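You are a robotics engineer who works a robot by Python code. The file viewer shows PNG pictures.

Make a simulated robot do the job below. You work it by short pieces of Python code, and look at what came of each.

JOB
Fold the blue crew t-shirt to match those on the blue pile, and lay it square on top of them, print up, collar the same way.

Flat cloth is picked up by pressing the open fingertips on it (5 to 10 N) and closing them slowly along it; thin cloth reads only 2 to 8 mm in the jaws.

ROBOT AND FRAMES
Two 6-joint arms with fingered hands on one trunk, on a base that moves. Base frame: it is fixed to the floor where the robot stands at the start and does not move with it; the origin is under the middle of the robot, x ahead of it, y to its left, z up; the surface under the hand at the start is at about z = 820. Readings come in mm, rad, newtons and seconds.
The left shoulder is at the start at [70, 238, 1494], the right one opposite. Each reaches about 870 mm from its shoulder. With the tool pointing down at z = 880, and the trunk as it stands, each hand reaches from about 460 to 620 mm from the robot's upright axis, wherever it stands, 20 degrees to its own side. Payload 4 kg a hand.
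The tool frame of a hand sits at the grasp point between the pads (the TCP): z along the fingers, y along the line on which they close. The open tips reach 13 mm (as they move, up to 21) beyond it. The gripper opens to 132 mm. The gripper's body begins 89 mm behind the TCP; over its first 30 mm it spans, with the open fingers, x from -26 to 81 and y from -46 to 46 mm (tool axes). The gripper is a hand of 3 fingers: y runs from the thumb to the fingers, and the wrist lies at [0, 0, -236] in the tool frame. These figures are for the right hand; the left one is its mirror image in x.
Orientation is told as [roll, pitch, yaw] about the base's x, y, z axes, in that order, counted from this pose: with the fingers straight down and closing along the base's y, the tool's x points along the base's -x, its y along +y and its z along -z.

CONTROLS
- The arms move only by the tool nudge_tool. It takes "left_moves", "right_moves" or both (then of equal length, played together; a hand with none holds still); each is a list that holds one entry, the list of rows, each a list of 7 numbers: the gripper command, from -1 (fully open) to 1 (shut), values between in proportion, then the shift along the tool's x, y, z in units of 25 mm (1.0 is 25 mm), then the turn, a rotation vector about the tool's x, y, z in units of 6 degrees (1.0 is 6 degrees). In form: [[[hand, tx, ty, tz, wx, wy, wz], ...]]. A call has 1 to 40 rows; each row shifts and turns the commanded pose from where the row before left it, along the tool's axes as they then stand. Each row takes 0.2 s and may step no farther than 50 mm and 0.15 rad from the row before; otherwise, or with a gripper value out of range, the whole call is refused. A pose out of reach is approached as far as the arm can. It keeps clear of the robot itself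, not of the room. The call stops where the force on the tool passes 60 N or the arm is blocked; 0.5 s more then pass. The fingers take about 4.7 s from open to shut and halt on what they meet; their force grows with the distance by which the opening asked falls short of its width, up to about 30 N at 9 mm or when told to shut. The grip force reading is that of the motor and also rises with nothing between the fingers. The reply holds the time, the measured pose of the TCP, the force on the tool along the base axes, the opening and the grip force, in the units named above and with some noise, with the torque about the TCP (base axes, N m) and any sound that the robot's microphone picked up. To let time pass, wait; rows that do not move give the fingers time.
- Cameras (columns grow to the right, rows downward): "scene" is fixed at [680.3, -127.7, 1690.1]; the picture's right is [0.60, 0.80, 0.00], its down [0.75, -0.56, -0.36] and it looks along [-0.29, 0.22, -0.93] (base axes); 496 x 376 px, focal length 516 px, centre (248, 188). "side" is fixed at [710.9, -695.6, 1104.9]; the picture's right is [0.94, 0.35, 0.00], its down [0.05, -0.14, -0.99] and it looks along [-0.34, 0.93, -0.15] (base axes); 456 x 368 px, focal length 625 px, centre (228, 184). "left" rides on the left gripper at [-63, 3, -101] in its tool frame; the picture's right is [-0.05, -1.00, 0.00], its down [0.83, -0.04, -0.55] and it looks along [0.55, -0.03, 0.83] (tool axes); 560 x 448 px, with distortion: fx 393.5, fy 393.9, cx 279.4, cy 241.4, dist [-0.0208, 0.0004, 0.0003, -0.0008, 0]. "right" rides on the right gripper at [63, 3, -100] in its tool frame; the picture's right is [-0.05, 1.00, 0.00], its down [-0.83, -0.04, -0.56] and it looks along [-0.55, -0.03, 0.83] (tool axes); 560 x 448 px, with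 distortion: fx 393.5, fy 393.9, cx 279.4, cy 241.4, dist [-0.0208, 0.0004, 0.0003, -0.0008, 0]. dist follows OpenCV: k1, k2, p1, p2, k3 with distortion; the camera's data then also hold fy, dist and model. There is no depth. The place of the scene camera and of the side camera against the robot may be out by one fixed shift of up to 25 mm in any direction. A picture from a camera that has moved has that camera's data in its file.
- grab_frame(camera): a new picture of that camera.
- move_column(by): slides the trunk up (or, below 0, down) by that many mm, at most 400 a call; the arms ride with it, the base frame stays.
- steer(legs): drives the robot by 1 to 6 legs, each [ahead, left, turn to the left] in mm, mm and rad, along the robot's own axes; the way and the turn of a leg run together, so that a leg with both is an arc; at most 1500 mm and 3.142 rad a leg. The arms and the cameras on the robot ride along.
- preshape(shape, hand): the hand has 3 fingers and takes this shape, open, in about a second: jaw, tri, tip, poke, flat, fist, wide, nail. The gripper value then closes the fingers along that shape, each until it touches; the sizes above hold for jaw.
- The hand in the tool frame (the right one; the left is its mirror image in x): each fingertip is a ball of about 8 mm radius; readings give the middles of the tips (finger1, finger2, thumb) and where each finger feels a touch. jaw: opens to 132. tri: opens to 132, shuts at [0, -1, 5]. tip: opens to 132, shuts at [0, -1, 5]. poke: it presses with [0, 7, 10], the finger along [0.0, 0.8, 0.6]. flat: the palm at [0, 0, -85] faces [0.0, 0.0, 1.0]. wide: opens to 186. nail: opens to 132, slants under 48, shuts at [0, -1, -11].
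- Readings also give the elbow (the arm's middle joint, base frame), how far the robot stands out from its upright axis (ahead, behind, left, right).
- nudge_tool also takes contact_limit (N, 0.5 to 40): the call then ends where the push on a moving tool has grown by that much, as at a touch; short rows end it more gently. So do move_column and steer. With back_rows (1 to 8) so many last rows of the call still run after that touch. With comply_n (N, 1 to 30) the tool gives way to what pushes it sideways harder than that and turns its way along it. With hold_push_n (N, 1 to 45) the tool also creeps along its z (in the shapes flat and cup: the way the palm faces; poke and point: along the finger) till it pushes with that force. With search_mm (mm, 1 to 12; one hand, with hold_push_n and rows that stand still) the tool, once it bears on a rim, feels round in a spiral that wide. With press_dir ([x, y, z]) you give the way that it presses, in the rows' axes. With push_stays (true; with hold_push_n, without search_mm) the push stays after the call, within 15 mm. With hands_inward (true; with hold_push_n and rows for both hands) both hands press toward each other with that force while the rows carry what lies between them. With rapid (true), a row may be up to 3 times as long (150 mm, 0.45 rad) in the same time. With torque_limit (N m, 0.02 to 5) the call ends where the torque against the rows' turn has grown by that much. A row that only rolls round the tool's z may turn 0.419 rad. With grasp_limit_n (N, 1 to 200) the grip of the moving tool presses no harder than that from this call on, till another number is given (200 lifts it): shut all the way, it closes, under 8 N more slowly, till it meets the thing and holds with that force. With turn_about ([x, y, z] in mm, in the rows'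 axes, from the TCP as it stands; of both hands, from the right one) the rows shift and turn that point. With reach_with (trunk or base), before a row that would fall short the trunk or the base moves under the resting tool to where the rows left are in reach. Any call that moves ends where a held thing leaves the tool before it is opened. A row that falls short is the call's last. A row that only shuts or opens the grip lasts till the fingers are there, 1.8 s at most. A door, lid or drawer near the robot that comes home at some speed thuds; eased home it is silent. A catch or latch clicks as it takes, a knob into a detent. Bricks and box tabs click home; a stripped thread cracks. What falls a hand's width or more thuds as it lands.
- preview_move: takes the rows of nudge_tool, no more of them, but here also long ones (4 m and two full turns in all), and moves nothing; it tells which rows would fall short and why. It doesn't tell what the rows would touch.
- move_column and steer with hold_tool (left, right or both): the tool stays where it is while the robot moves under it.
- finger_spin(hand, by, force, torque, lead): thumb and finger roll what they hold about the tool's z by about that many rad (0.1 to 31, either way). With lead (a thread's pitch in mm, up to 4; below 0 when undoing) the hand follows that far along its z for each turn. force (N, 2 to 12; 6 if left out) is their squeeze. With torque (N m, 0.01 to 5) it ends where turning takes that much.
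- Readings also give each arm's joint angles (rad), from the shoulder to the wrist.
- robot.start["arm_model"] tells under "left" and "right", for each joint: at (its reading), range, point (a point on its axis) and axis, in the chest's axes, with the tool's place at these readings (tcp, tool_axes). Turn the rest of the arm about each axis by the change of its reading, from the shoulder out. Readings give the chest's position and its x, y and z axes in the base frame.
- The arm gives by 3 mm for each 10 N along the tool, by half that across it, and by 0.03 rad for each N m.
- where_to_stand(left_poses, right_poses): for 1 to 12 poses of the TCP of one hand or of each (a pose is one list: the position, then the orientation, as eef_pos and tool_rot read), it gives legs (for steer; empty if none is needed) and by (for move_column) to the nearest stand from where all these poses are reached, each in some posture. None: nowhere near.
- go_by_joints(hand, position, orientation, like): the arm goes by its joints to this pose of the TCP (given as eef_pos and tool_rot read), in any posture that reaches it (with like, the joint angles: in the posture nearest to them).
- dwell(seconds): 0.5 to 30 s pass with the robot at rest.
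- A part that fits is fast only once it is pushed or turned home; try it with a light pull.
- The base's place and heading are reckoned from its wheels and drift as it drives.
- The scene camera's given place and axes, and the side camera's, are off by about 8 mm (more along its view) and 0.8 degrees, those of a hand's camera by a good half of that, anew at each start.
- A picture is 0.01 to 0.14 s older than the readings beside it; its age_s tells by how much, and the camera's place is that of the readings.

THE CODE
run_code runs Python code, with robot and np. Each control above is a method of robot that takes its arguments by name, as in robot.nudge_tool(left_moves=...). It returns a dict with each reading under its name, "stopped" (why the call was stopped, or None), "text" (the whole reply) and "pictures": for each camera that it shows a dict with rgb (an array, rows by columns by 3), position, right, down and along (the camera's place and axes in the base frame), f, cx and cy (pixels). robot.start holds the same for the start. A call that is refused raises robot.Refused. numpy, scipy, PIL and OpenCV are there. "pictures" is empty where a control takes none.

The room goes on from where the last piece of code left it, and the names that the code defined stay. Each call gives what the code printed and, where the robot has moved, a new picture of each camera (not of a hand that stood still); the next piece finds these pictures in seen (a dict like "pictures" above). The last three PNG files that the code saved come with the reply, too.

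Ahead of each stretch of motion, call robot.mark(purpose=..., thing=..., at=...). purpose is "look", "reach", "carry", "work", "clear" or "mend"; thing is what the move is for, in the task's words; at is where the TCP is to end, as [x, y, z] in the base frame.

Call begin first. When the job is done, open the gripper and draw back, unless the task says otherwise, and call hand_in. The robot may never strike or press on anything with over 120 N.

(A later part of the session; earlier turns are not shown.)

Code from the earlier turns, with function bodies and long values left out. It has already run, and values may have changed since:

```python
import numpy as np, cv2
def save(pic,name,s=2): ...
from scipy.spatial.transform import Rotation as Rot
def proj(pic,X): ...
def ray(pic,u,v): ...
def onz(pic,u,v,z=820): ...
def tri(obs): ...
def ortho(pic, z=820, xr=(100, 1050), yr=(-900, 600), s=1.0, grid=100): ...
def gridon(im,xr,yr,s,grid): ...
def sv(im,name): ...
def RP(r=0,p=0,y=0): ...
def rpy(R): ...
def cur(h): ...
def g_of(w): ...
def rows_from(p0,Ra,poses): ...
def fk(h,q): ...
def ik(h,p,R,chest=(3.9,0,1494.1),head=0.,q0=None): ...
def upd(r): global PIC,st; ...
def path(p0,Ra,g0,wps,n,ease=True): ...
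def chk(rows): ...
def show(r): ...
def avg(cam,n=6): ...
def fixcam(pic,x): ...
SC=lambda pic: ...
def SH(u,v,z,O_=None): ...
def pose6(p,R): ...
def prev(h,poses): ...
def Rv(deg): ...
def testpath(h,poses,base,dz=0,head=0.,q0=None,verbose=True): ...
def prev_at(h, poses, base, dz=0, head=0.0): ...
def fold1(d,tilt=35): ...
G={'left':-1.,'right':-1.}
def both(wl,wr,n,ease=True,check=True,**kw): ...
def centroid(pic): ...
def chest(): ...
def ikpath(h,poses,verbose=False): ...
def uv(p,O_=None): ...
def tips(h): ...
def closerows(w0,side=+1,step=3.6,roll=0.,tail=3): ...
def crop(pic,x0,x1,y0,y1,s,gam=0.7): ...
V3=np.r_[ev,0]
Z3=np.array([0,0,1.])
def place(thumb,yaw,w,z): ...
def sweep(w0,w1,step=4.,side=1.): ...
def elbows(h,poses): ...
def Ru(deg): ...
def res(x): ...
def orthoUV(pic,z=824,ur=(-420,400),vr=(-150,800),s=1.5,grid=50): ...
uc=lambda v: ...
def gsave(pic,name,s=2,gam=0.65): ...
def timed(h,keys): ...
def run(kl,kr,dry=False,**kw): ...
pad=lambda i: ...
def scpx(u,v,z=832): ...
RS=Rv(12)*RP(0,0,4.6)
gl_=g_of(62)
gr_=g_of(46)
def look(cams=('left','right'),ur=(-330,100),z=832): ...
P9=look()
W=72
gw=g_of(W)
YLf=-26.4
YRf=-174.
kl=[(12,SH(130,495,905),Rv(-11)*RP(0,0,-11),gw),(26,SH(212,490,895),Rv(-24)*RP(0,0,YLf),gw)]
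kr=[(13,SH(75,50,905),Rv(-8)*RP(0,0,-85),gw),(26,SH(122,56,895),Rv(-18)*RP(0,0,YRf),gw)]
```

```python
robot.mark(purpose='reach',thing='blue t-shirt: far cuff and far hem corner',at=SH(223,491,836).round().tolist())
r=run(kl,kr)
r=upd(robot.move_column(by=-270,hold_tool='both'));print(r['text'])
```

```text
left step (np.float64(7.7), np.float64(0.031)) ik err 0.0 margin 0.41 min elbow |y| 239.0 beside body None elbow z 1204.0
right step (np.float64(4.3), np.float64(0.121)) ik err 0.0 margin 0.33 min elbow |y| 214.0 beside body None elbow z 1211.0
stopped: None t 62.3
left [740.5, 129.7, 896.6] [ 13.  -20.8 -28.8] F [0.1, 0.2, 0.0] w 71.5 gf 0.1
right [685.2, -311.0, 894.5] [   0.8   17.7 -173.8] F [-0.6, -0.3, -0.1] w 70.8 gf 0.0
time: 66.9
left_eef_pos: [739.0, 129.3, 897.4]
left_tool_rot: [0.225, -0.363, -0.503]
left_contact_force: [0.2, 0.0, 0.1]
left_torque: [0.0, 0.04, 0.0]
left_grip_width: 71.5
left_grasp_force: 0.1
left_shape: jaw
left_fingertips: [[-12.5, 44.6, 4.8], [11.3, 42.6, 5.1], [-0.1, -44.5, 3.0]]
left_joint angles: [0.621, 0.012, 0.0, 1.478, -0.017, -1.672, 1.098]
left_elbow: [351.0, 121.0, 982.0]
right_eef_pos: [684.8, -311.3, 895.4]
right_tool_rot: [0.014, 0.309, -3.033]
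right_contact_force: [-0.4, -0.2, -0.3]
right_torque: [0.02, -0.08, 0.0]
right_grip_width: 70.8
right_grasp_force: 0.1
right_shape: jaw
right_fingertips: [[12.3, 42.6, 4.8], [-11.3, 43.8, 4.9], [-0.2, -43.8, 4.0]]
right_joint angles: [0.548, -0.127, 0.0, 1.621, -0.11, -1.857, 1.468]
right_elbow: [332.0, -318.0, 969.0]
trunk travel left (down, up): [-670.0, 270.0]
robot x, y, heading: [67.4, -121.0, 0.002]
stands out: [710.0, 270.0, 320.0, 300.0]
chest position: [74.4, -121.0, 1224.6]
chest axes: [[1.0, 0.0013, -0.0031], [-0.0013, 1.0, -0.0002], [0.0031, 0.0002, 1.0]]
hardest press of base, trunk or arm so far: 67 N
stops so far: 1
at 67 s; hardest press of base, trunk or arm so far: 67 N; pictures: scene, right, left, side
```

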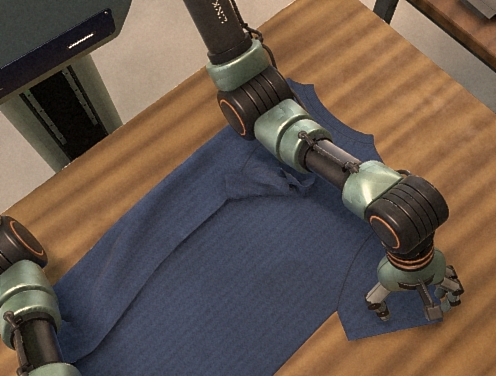

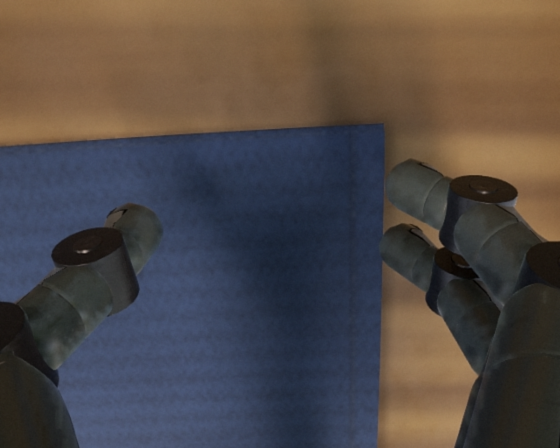

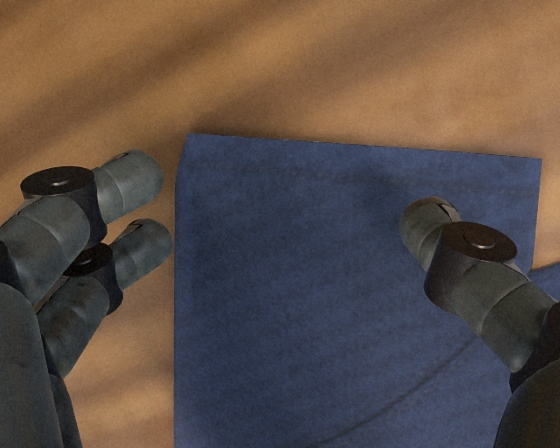

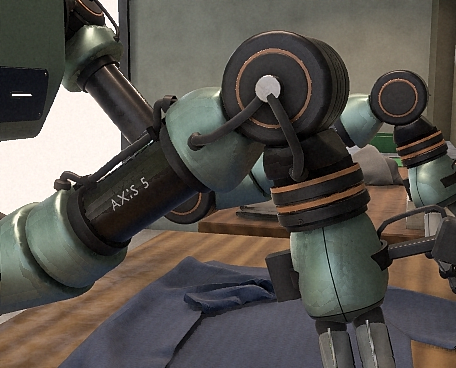

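```python
P10=dict(seen)
cR=uv(onz(P10['right'],384,123.5,824));eR=uv(onz(P10['right'],0,147,824));print('hem corner',cR,eR,uv(onz(P10['right'],378,447,824)))
tL=uv(onz(P10['left'],189,133,824));lL=uv(onz(P10['left'],542,158.5,824));print('tip',tL,'low',lL,'top edge',uv(onz(P10['left'],175,185,824)),uv(onz(P10['left'],174,447,824)),'pit',uv(onz(P10['left'],531,270,824)))
dc=(tL-lL)/np.linalg.norm(tL-lL);nin=np.array([-dc[1],dc[0]]);print(dc,nin)
YLf=np.degrees(np.arctan2(dc[1],dc[0]))+4.6-90
cL=tL-dc*(22+44)+nin*19;print(cL,YLf)
cRr=np.array([cR[0]-19,cR[1]+16+44]);print(cRr)
pl=SH(*cL,840);pr=SH(*cRr,840);RLf=RP(0,0,YLf);RRf=RP(0,0,YRf)
kl=[(6,pl+Z3*14,Rv(-2)*RLf,gw),(8,pl,RLf,gw)];kr=[(6,pr+Z3*14,Rv(-2)*RRf,gw),(8,pr,RRf,gw)]
run(kl,kr,dry=True)
print(prev('right',[(pr,RRf),(pr-Z3*6,RRf),(pr-Z3*6+V3*38,RRf)]),prev('right',[(pr,RRf),(pr-Z3*6+V3*65,RRf)]),prev('left',[(pl,RLf),(pl-Z3*10,RLf)]))
```

```text
hem corner [150.84760518   7.08145677] [145.46139839 185.59630798] [-30.1336425    1.89228046]
tip [267.89784739 529.43835612] low [187.31159103 391.07952857] top edge [248.80800533 548.57725974] [113.29640636 625.67914353] pit [142.355162   411.27398365]
[0.50329748 0.86411321] [-0.86411321  0.50329748]
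[218.26206272 481.96953603] -25.618400279883375
[131.84760518  67.08145677]
left step (np.float64(8.0), np.float64(0.065)) ik err 0.0 margin 0.29 min elbow |y| 239.0 beside body None elbow z 994.0
right step (np.float64(8.0), np.float64(0.046)) ik err 0.0 margin 0.13 min elbow |y| 196.0 beside body None elbow z 977.0
every row is in reach every row is in reach every row is in reach
at 67 s; hardest press of base, trunk or arm so far: 67 N; pictures: scene, side
```

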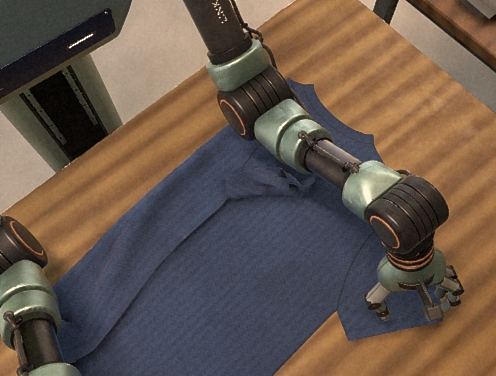

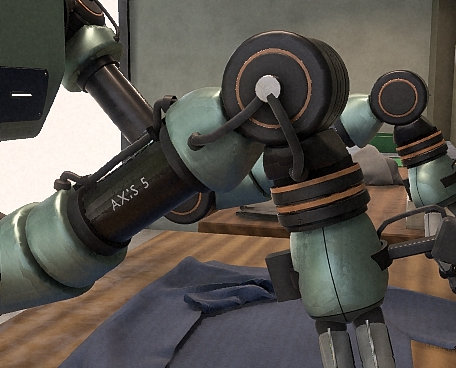

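```python
pr=SH(131.5,63,840)
kl=[(6,pl+Z3*14,Rv(-2)*RLf,gw),(8,pl,RLf,gw)];kr=[(6,pr+Z3*14,Rv(-2)*RRf,gw),(8,pr,RRf,gw)]
r=run(kl,kr)
def push(zl,zr,n=8,**kw):
    a={}
    if zl is not None:a['left_moves']=[zl]
    if zr is not None:a['right_moves']=[zr]
    t=robot.preview_move(**a)['text'];assert 'fall short' not in t,t
    r=upd(robot.nudge_tool(**a,hold_push_n=n,**kw));show(r)
    if zl is not None:G['left']=zl[-1][0]
    if zr is not None:G['right']=zr[-1][0]
    print('torque',r['left_torque'],r['right_torque'])
    for l in r['text'].split('\n'):
        if 'leant' in l or 'touch' in l or 'sound' in l or 'heard' in l:print(l)
    return r
z=[[gw,0,0,0,0,0,0]]*7
r=push(z,z)
```

```text
left step (np.float64(8.0), np.float64(0.065)) ik err 0.0 margin 0.29 min elbow |y| 239.0 beside body None elbow z 994.0
right step (np.float64(7.6), np.float64(0.046)) ik err 0.0 margin 0.13 min elbow |y| 198.0 beside body None elbow z 977.0
stopped: None t 68.9
left [748.2, 122.0, 839.1] [  0.    0.3 -25.6] F [0.0, 0.0, 0.1] w 71.5 gf 0.0
right [694.0, -302.6, 839.7] [  -0.2    0.3 -174.1] F [-0.1, 0.0, 0.2] w 70.8 gf 0.0
stopped: None t 70.7
left [747.3, 121.9, 835.5] [  0.4   0.  -25.5] F [-1.8, 0.1, 7.4] w 71.5 gf 0.0
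right [693.4, -302.9, 835.1] [   0.4    0.5 -174.2] F [-1.8, 0.6, 8.2] w 71.8 gf 0.2
torque [0.16, -0.1, 0.05] [-0.33, 0.04, -0.06]
at 71 s; hardest press of base, trunk or arm so far: 67 N; pictures: scene, right, left, side
```

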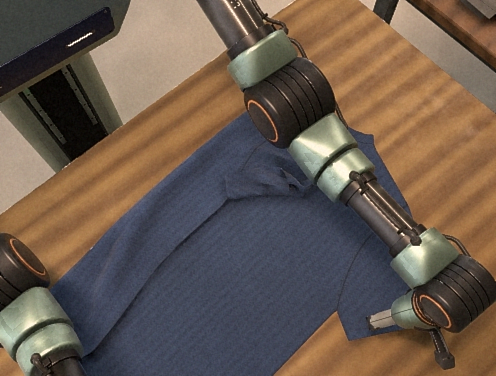

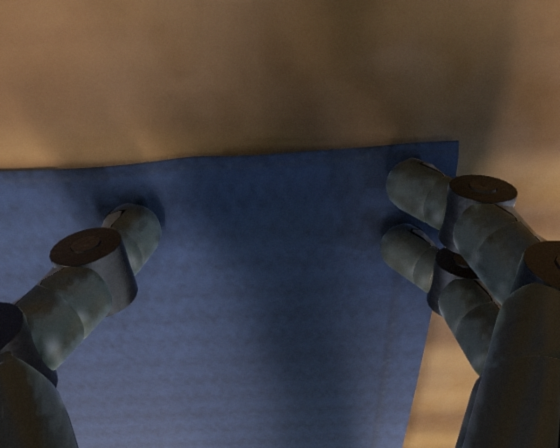

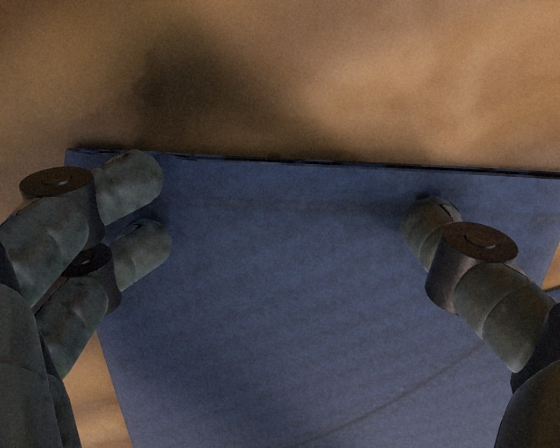

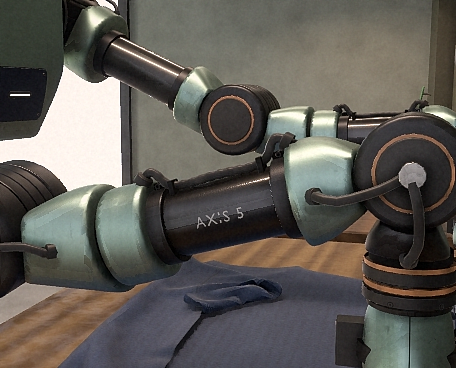

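```python
zl=sweep(72,24,side=0.);zr=sweep(72,24,side=-1.)
zl[0][4]=-0.3/6;zr[0][4]=-0.8/6
r=push(zl,zr)
P11=dict(left=avg('left',3),right=avg('right',3));sv(np.hstack([crop(P11[c],0,560,0,448,1.7,.55) for c in P11]),'b.png')
```

```text
stopped: None t 73.6
left [747.9, 121.8, 835.7] [  0.6  -0.4 -25.5] F [0.3, 0.7, 13.1] w 23.3 gf 0.0
right [691.5, -279.0, 834.3] [   0.5    0.7 -174.3] F [-0.6, 0.1, 13.2] w 25.4 gf 0.2
torque [-0.09, 0.03, 0.0] [0.01, 0.0, -0.02]
at 74 s; hardest press of base, trunk or arm so far: 67 N; pictures: scene, right, left, side, b.png
```

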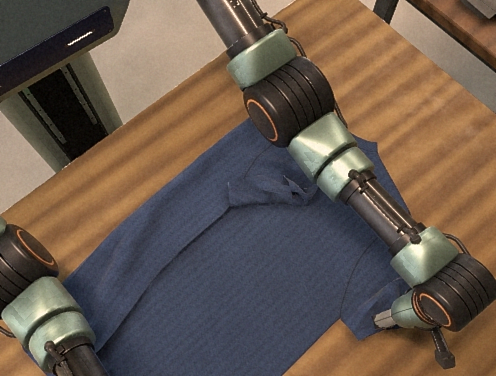

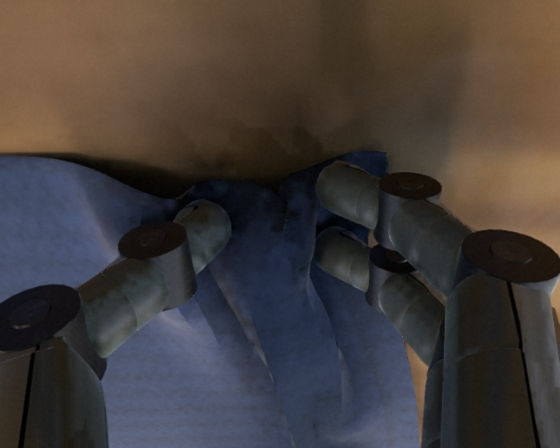

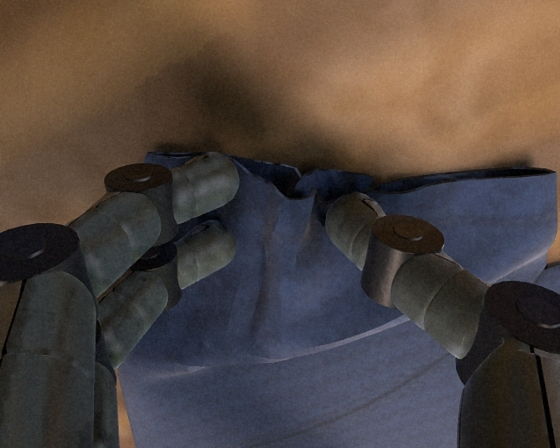

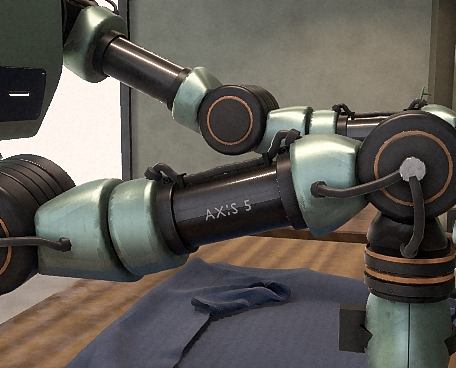

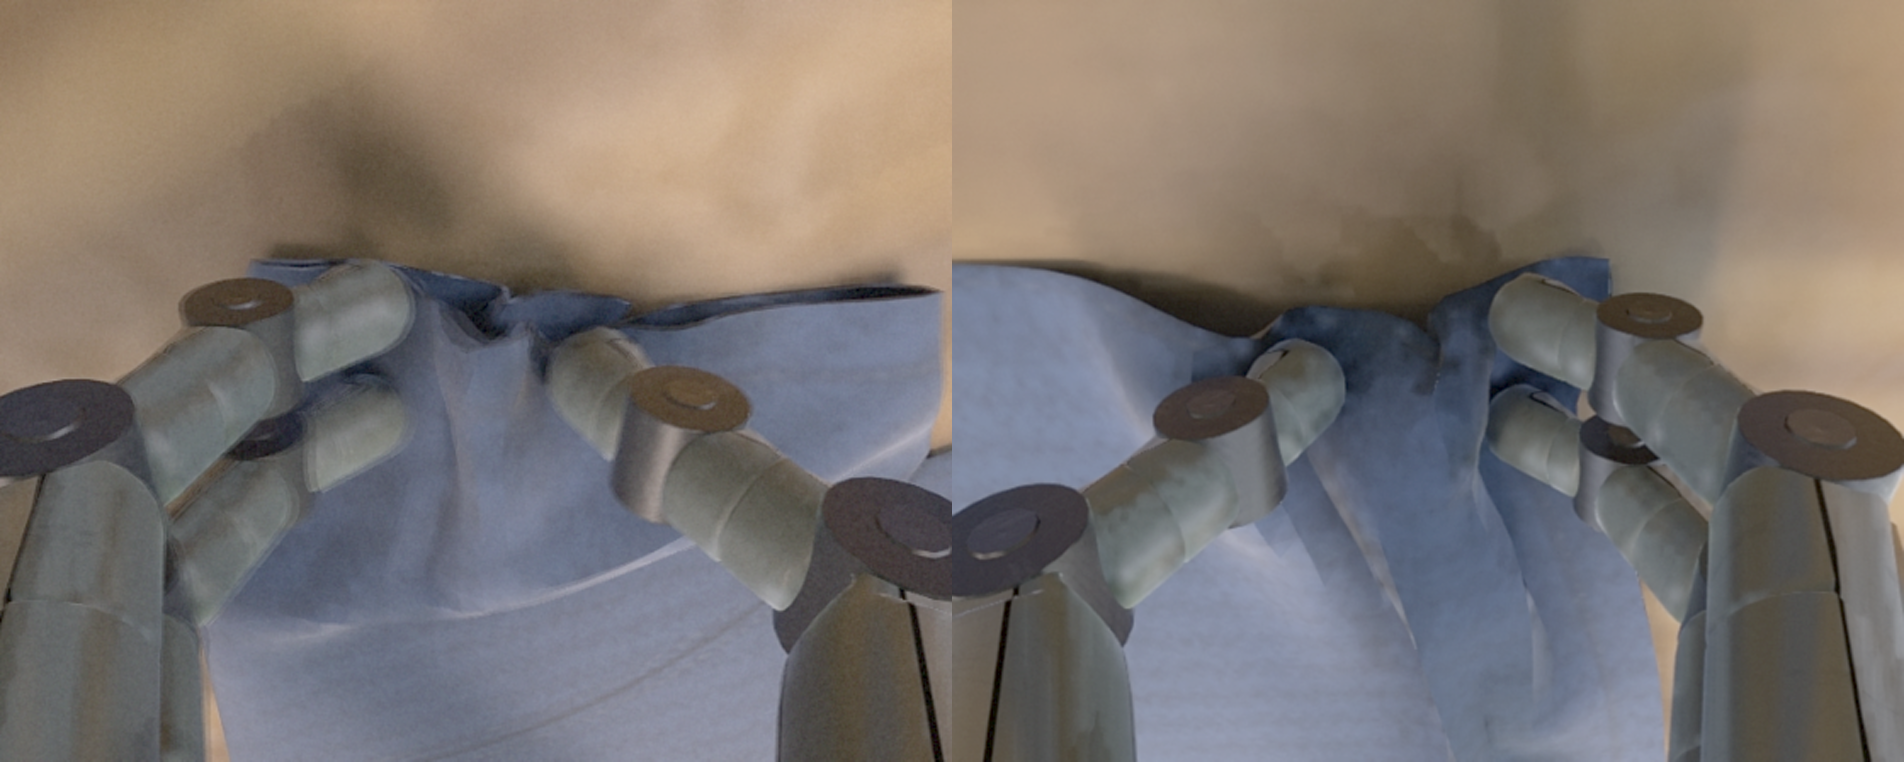

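```python
ws=[20,16,12,8,4,0,0,0,0]
zl=[[g_of(w),0,0,0,0,0,0] for w in ws];zr=[[g_of(w),0,(-2/25 if i<4 else 0),0,0,0,0] for i,w in enumerate(ws)]
r=push(zl,zr,7);print(r['left_fingertips'],r['right_fingertips'])
P11=dict(left=avg('left',3),right=avg('right',3));sv(np.hstack([crop(P11[c],0,560,0,448,1.7,.55) for c in P11]),'b.png')
```

```text
stopped: None t 76.5
left [747.4, 121.7, 832.9] [  0.5  -0.2 -25.5] F [-0.1, 0.1, 7.3] w 10.6 gf 29.9
right [691.1, -272.1, 832.7] [   0.7    0.4 -174.2] F [0.4, -1.7, 7.5] w 13.0 gf 30.1
torque [0.01, -0.02, 0.01] [-0.03, 0.05, 0.03]
[[-12.0, 7.3, 1.9], [11.8, 7.9, 2.3], [-0.4, -4.8, -0.3]] [[12.0, 8.2, 3.0], [-11.6, 10.4, 2.9], [0.1, -7.0, 0.3]]
at 77 s; hardest press of base, trunk or arm so far: 67 N; pictures: scene, right, left, side, b.png
```

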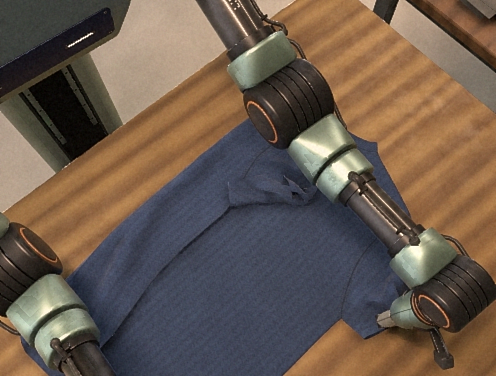

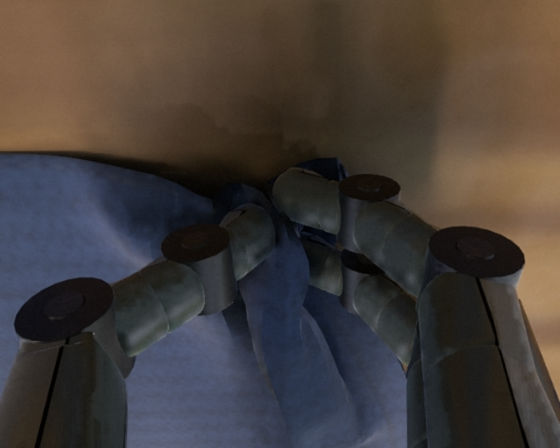

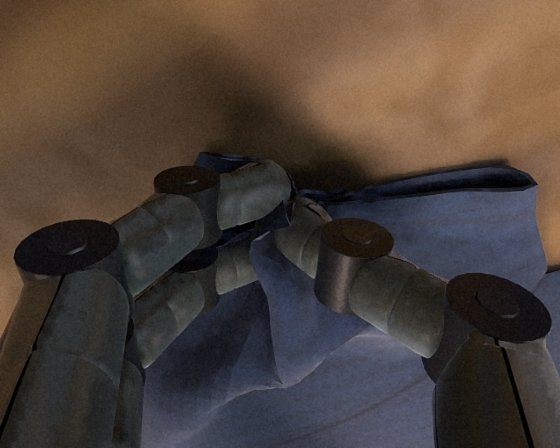

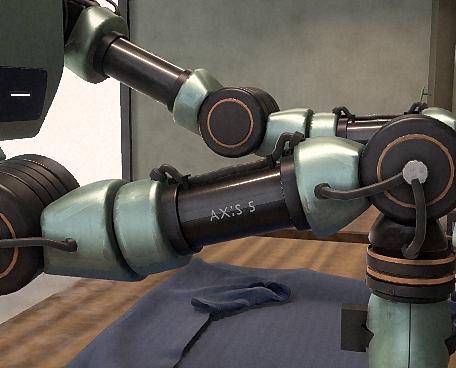

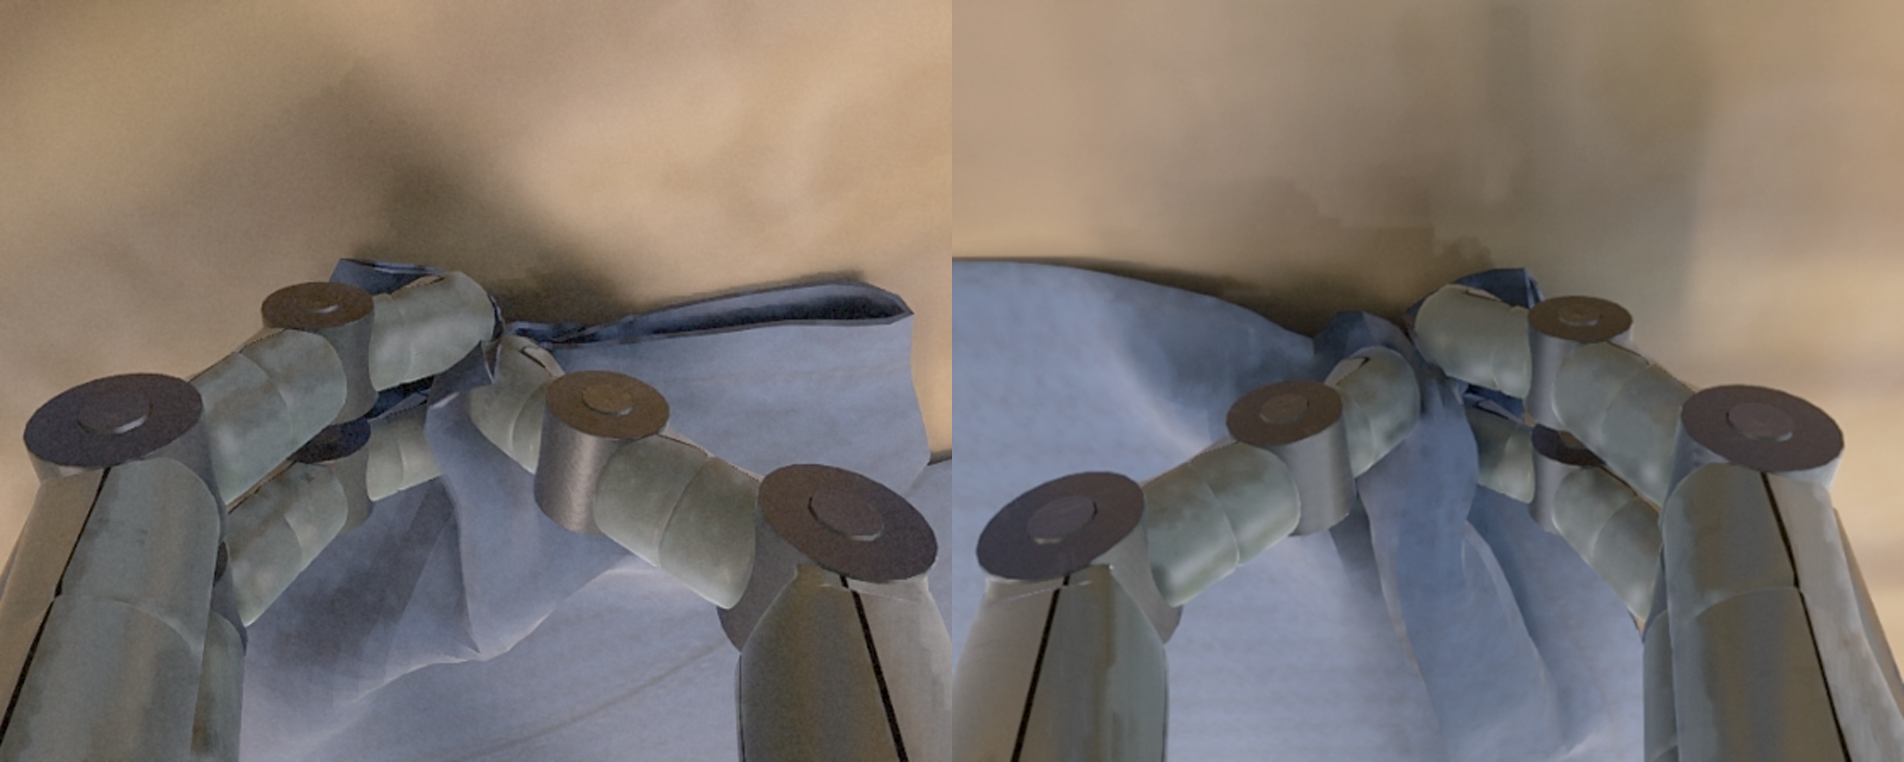

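```python
P12={k:avg(k,5) for k in('scene','side')}
sv(orthoUV(SC(P12['scene']),z=828,ur=(-330,280),vr=(-60,740),s=1.8),'a.png')
pL,RL=cur('left');pR,RR=cur('right');print(uv(pL),uv(pR))
c=SC(P12['scene']);print(uv(onz(c,377.5,142,824)),uv(onz(c,339,319,824)),uv(onz(c,284,375,824)))
```

```text
[219.10006496 481.99098867] [131.3990777   93.97466578]
[-30.36750107 688.59436683] [151.46121546 408.32870695] [155.85698239 281.97891932]
at 83 s; hardest press of base, trunk or arm so far: 67 N; pictures: a.png
```

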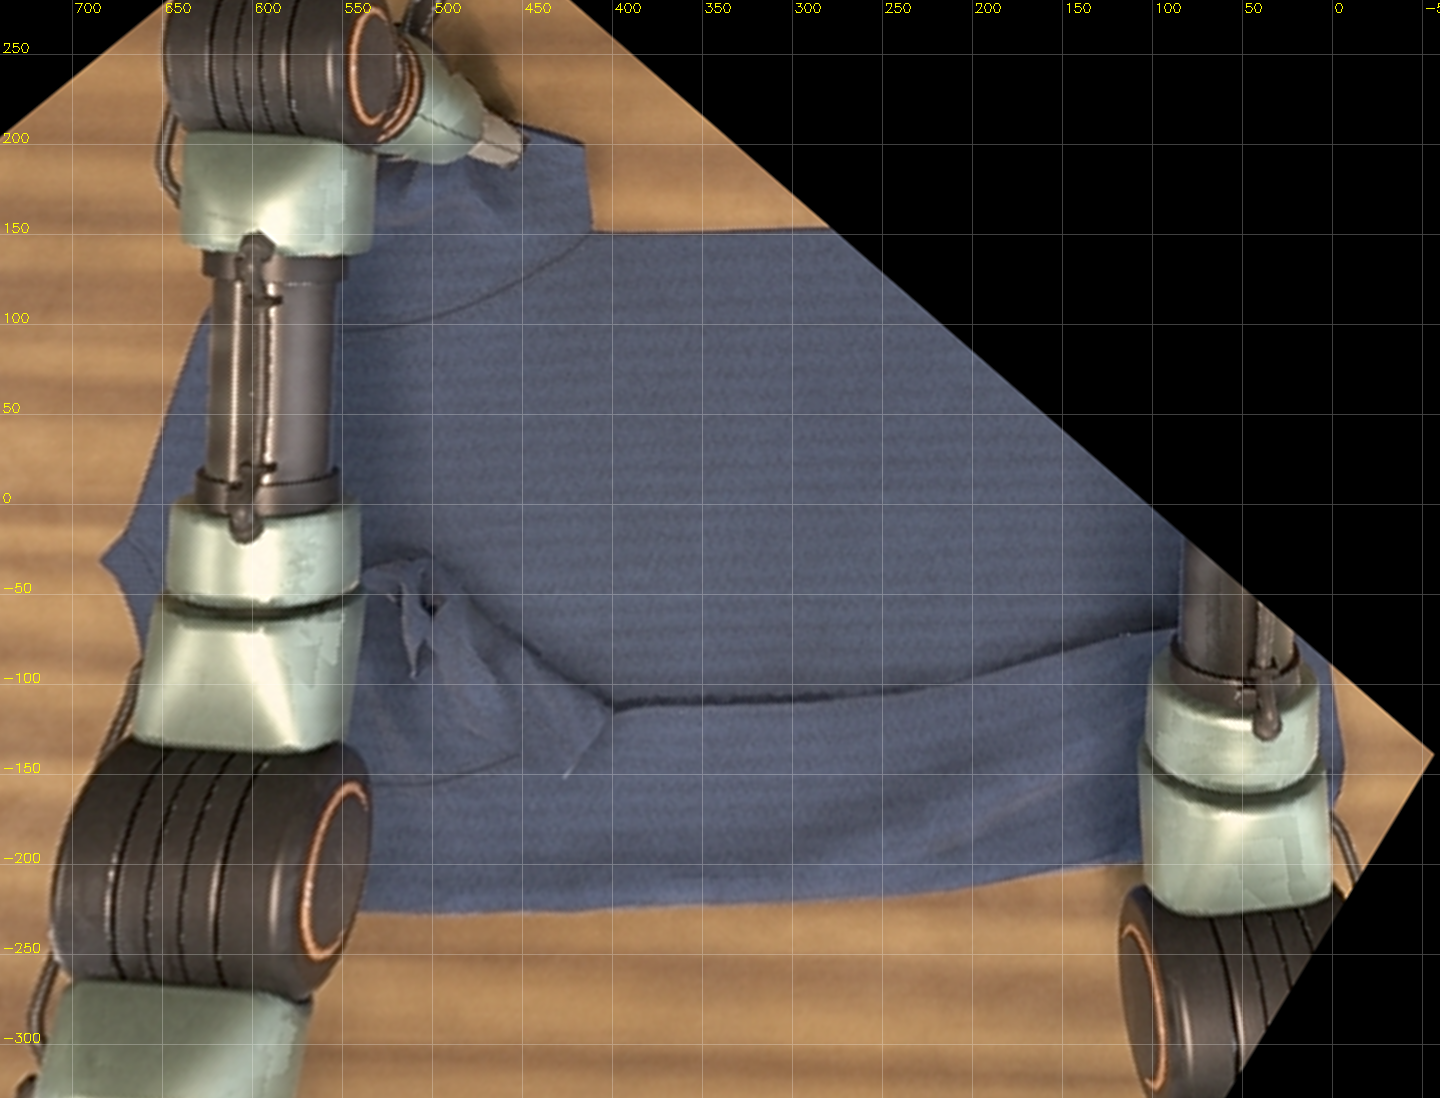

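```python
def Rz(d): return Rot.from_euler('z',d,degrees=True)
vL,vR=uv(pL)[1],uv(pR)[1]
kl=[(3,SH(214,vL,862),Rv(-10)*RLf,1),(7,SH(176,vL,925),Rz(-1)*Rv(-32)*RLf,1),(12,SH(90,vL,975),Rz(-3)*Rv(-58)*RLf,1),(16,SH(10,vL,965),Rz(-5)*Rv(-72)*RLf,1),(21,SH(-62,vL,895),Rz(-6)*Rv(-76)*RLf,1)]
kr=[(3,SH(129,vR,849),Rz(1)*Rv(-10)*RRf,1),(7,SH(112,vR,878),Rz(6)*Rv(-32)*RRf,1),(12,SH(72,vR,898),Rz(12)*Rv(-58)*RRf,1),(16,SH(42,vR,896),Rz(15)*Rv(-72)*RRf,1),(21,SH(18,vR,882),Rz(16)*Rv(-77)*RRf,1)]
run(kl,kr,dry=True)
for h,k in(('left',kl),('right',kr)):print(elbows(h,timed(h,k)).round(1)[2::3].tolist())
```

```text
left step (np.float64(23.0), np.float64(0.096)) ik err 0.4 margin 0.0 min elbow |y| 195.0 beside body 195.0 elbow z 905.0
right step (np.float64(9.8), np.float64(0.098)) ik err 0.0 margin 0.18 min elbow |y| 166.0 beside body 177.0 elbow z 905.0
left hand would fall short: row 17 (row 17: joint 3 at its end (1 is at the shoulder); short by 10.0 mm and 0.0 rad; another posture of the arm reaches the last pose; with reach_with the robot looks for a place from which the rows are in reach)
right hand would fall short: row 6, 7, 8, 9, 10, 11, 12, 13, 14, 15, 16, 17, 18, 19, 20, 21 (row 6: the arm would meet the robot's body; short by 9.0 mm and 0.105 rad; another posture of the arm reaches the last pose; with reach_with the robot looks for a place from which the rows are in reach)
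left fingertips at the last pose, as now bent (base frame): [[472.0, 99.0, 905.0], [468.0, 112.0, 885.0], [466.0, 96.0, 890.0]]
right fingertips at the last pose, as now bent (base frame): [[586.0, -286.0, 889.0], [581.0, -289.0, 866.0], [575.0, -273.0, 878.0]]
[[319.7, 237.9, -197.8, 0.0, 0.3], [261.5, 232.8, -255.3, 0.0, 0.3], [194.0, 224.2, -294.6, 0.0, 0.4], [96.4, 208.8, -318.6, 0.0, 0.2], [-18.4, 198.7, -307.6, 0.0, 0.0], [-101.4, 194.5, -270.9, 0.0, 0.0], [-148.4, 203.3, -237.0, 0.0, 0.1]]
[[273.2, -175.5, -237.9, 0.0, 0.2], [213.7, -167.4, -276.7, 0.0, 0.2], [147.0, -171.2, -303.8, 0.0, 0.2], [72.8, -195.1, -318.4, 0.0, 0.3], [19.9, -222.2, -317.6, 0.0, 0.4], [-9.3, -236.9, -312.3, 0.0, 0.4], [-27.0, -244.4, -307.5, 0.0, 0.4]]
at 87 s; hardest press of base, trunk or arm so far: 67 N; pictures: scene, side
```

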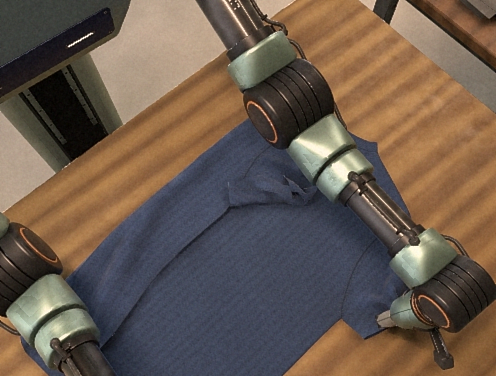

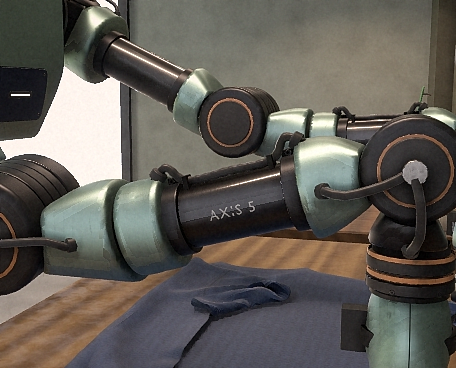

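```python
kl=[(3,SH(214,vL,862),Rv(-10)*RLf,1),(7,SH(176,vL,925),Rz(-4)*Rv(-30)*RLf,1),(12,SH(92,vL,970),Rz(-10)*Rv(-52)*RLf,1),(16,SH(12,vL,955),Rz(-13)*Rv(-66)*RLf,1),(21,SH(-62,vL,893),Rz(-14)*Rv(-76)*RLf,1)]
kr=[(3,SH(129,vR-2,849),Ru(6)*Rv(-8)*RRf,1),(7,SH(112,vR-4,878),Rz(8)*Ru(12)*Rv(-28)*RRf,1),(12,SH(72,vR-5,898),Rz(16)*Ru(8)*Rv(-55)*RRf,1),(16,SH(42,vR-5,896),Rz(18)*Ru(3)*Rv(-71)*RRf,1),(21,SH(18,vR-5,882),Rz(18)*Rv(-77)*RRf,1)]
run(kl,kr,dry=True)
for h,k in(('left',kl),('right',kr)):print(elbows(h,timed(h,k)).round(2)[2::3].tolist())
```

```text
left step (np.float64(21.3), np.float64(0.089)) ik err 0.0 margin 0.0 min elbow |y| 237.0 beside body 266.0 elbow z 906.0
right step (np.float64(9.8), np.float64(0.094)) ik err 0.0 margin 0.18 min elbow |y| 185.0 beside body 246.0 elbow z 904.0
[[319.67, 237.92, -197.81, 0.0, 0.3], [266.41, 237.17, -251.48, 0.0, 0.28], [207.13, 243.59, -288.78, 0.0, 0.35], [122.82, 265.98, -315.07, 0.0, 0.22], [6.67, 299.77, -309.69, 0.0, 0.04], [-88.51, 311.48, -272.01, 0.0, 0.01], [-143.9, 293.11, -237.09, 0.0, 0.14]]
[[281.96, -195.73, -234.49, 0.0, 0.19], [234.11, -213.65, -272.94, 0.0, 0.28], [171.55, -231.93, -303.49, 0.0, 0.38], [94.4, -253.5, -319.67, 0.0, 0.43], [31.21, -263.33, -318.38, 0.0, 0.38], [-3.1, -266.34, -312.48, 0.0, 0.38], [-23.47, -265.67, -307.33, 0.0, 0.41]]
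at 91 s; hardest press of base, trunk or arm so far: 67 N; pictures: scene, side
```

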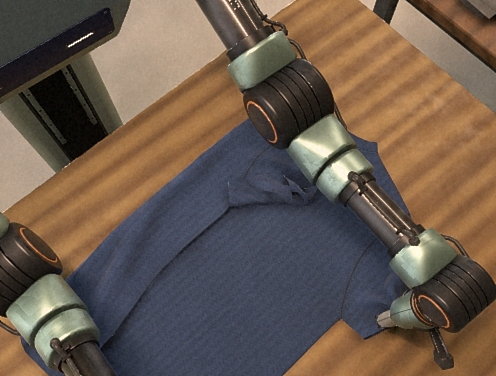

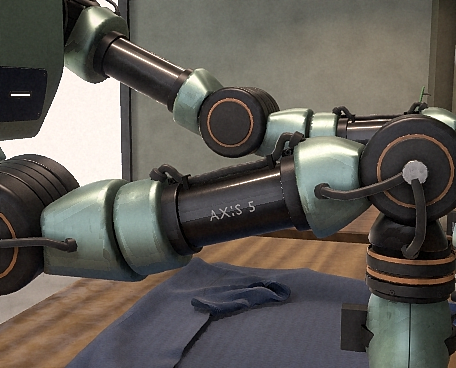

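```python
kl[3]=(16,SH(12,vL,950),Rz(-14)*Rv(-64)*RLf,1)
robot.mark(purpose='work',thing='blue t-shirt: fold the far side in',at=kl[-1][1].round().tolist())
r=run(kl,kr);P13=look(ur=(-280,150))
```

```text
left step (np.float64(21.7), np.float64(0.089)) ik err 0.0 margin 0.01 min elbow |y| 237.0 beside body 266.0 elbow z 907.0
right step (np.float64(9.8), np.float64(0.094)) ik err 0.0 margin 0.18 min elbow |y| 185.0 beside body 246.0 elbow z 904.0
stopped: None t 97.6
left [467.2, 99.2, 889.9] [ 63.4 -56.9 -76.7] F [0.1, -0.1, 0.2] w 7.0 gf 30.1
right [577.7, -285.0, 877.8] [   5.3   76.6 -151.9] F [0.4, -0.8, -1.0] w 8.9 gf 30.2
at 99 s; hardest press of base, trunk or arm so far: 67 N; pictures: scene, right, left, side, a.png, b.png, c.png
```

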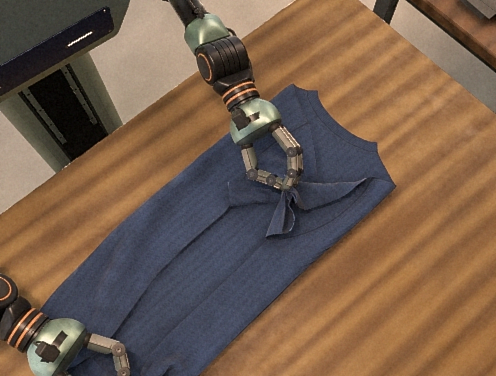

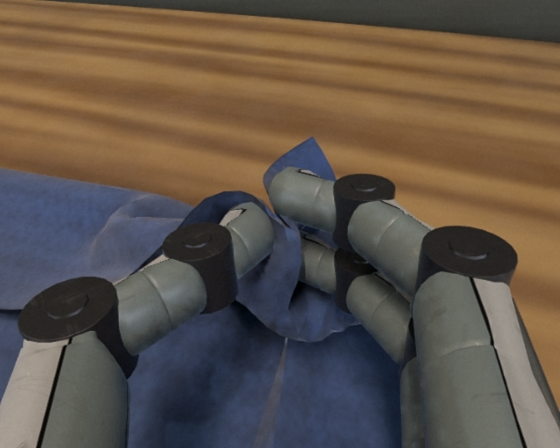

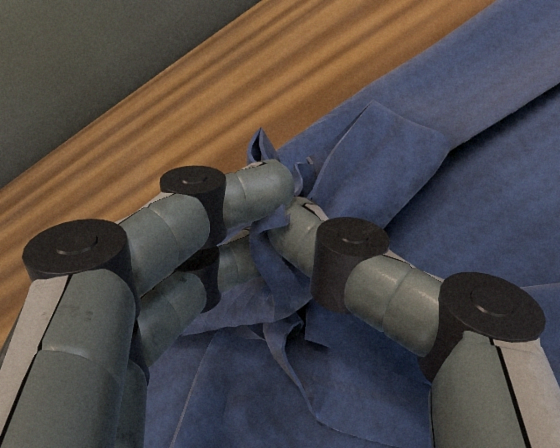

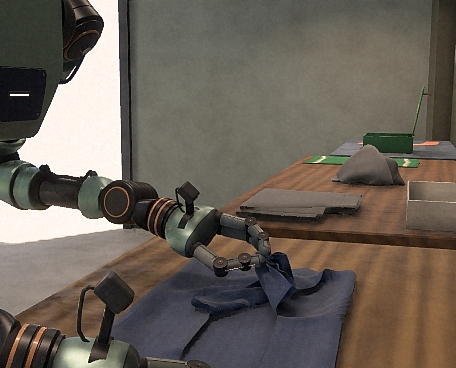

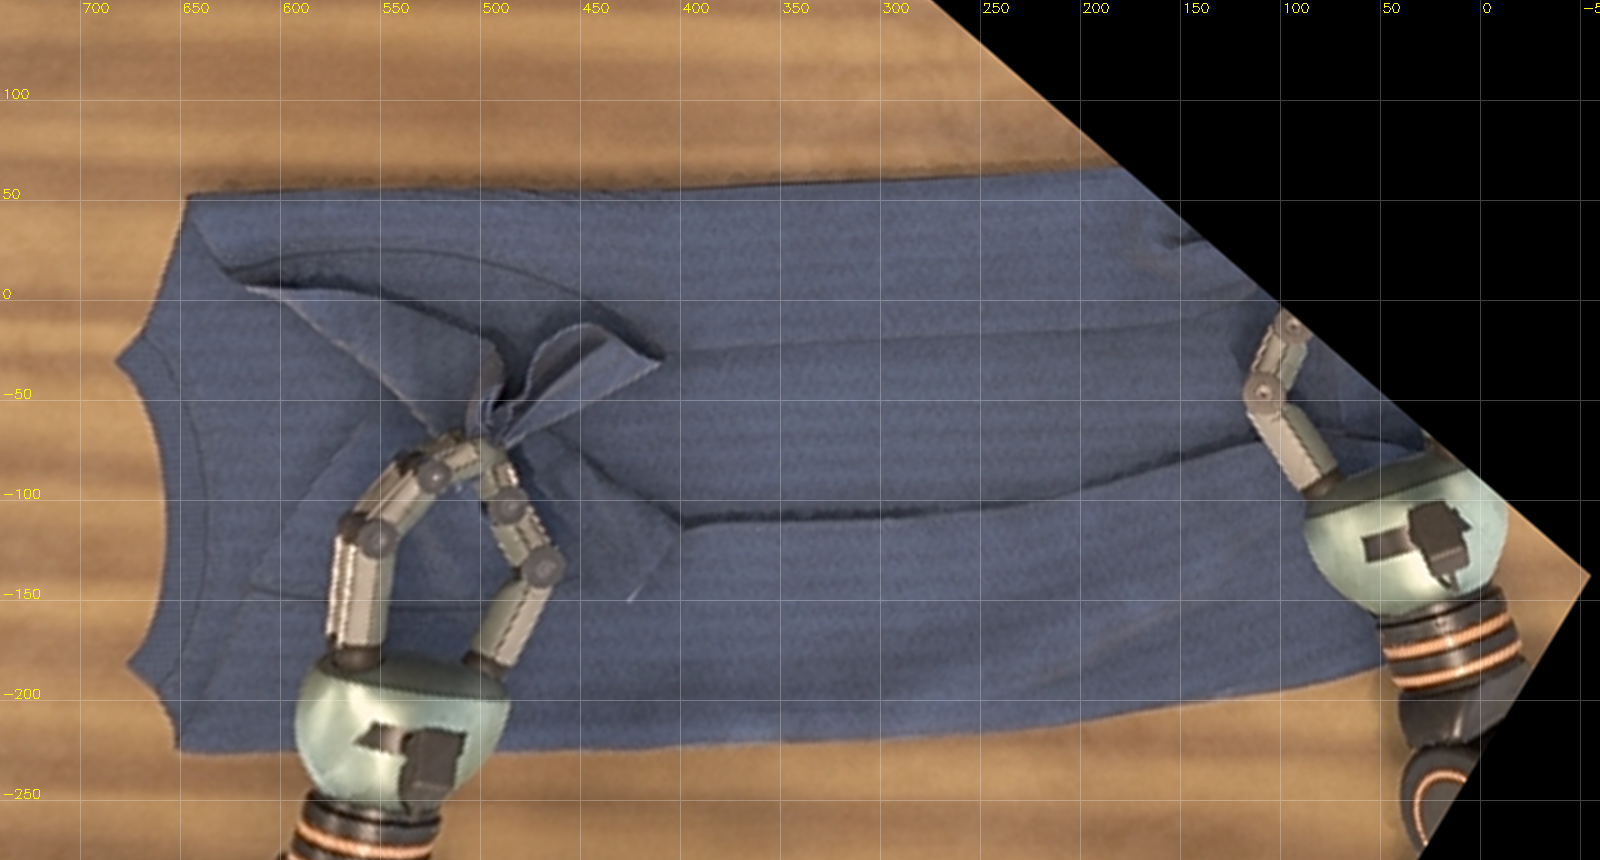

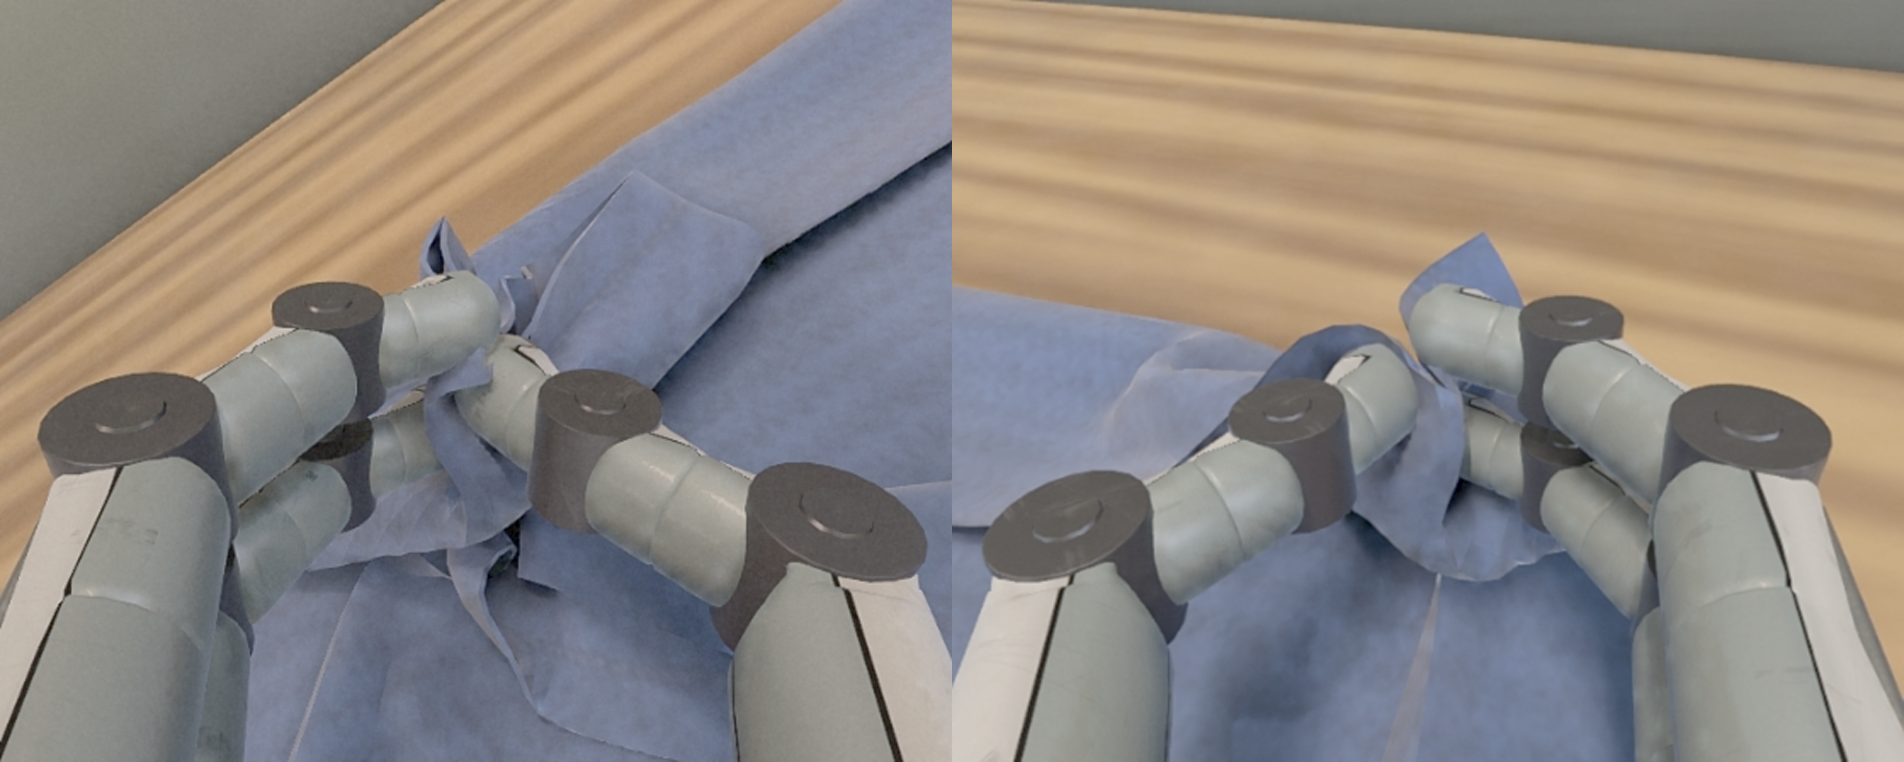

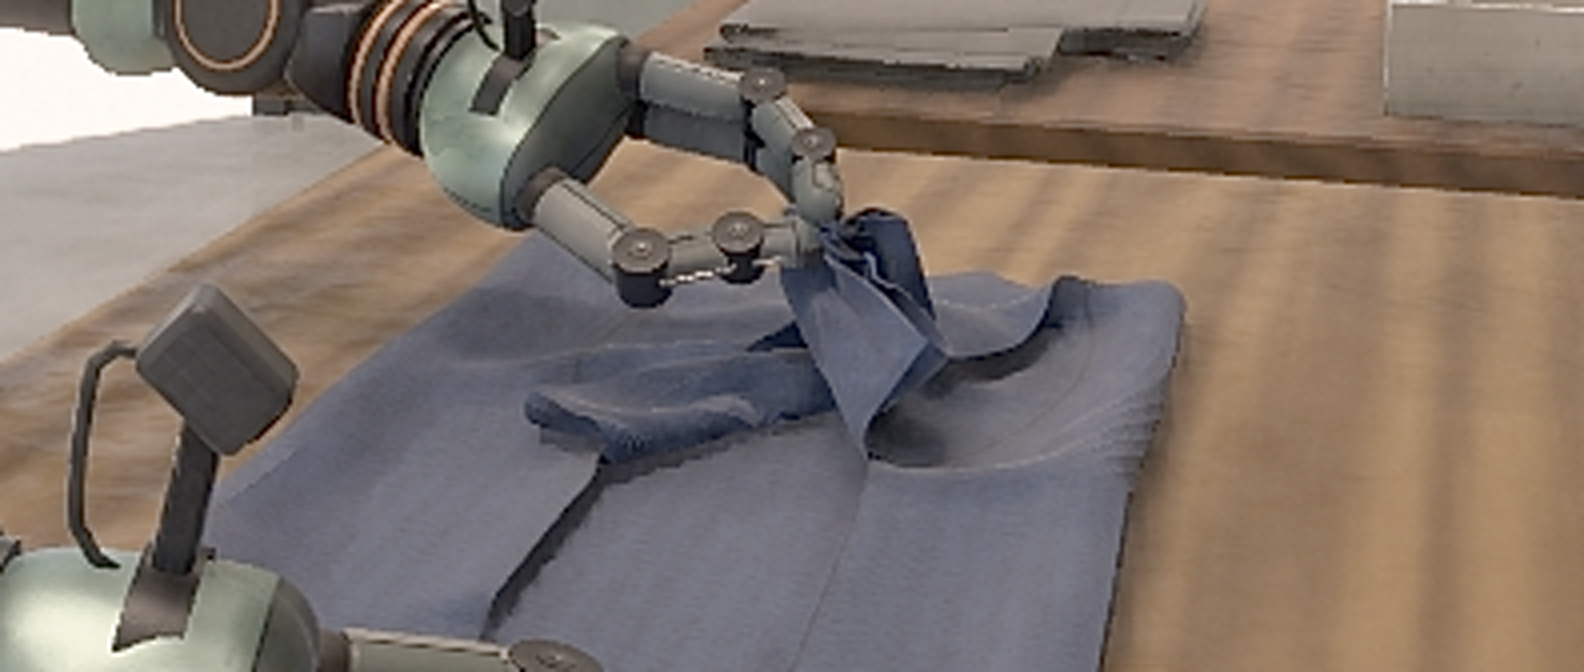

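```python
pL,RL=cur('left');pR,RR=cur('right');print(uv(pL),uv(pR))
kl=[(5,SH(-100,482,882),Rz(-14)*Rv(-76)*RP(0,0,YLf+10),1)];kr=[(5,SH(-8,vR-5,876),Rz(18)*Rv(-78)*RRf,1)]
r=run(kl,kr);P13=look(ur=(-280,150))
```

```text
[-62.00185258 482.0352025 ] [17.32978676 90.21077626]
left step (np.float64(7.8), np.float64(0.035)) ik err 0.0 margin 0.14 min elbow |y| 284.0 beside body 284.0 elbow z 991.0
right step (np.float64(5.1), np.float64(0.005)) ik err 0.0 margin 0.39 min elbow |y| 266.0 beside body 266.0 elbow z 919.0
stopped: None t 101.0
left [429.2, 95.7, 882.1] [ 54.  -65.7 -66. ] F [0.2, 0.3, -0.1] w 6.7 gf 30.1
right [552.3, -288.2, 876.2] [   7.8   77.9 -149.5] F [0.5, -0.7, -1.0] w 8.9 gf 30.0
at 101 s; hardest press of base, trunk or arm so far: 67 N; pictures: scene, right, left, side, a.png, b.png, c.png
```

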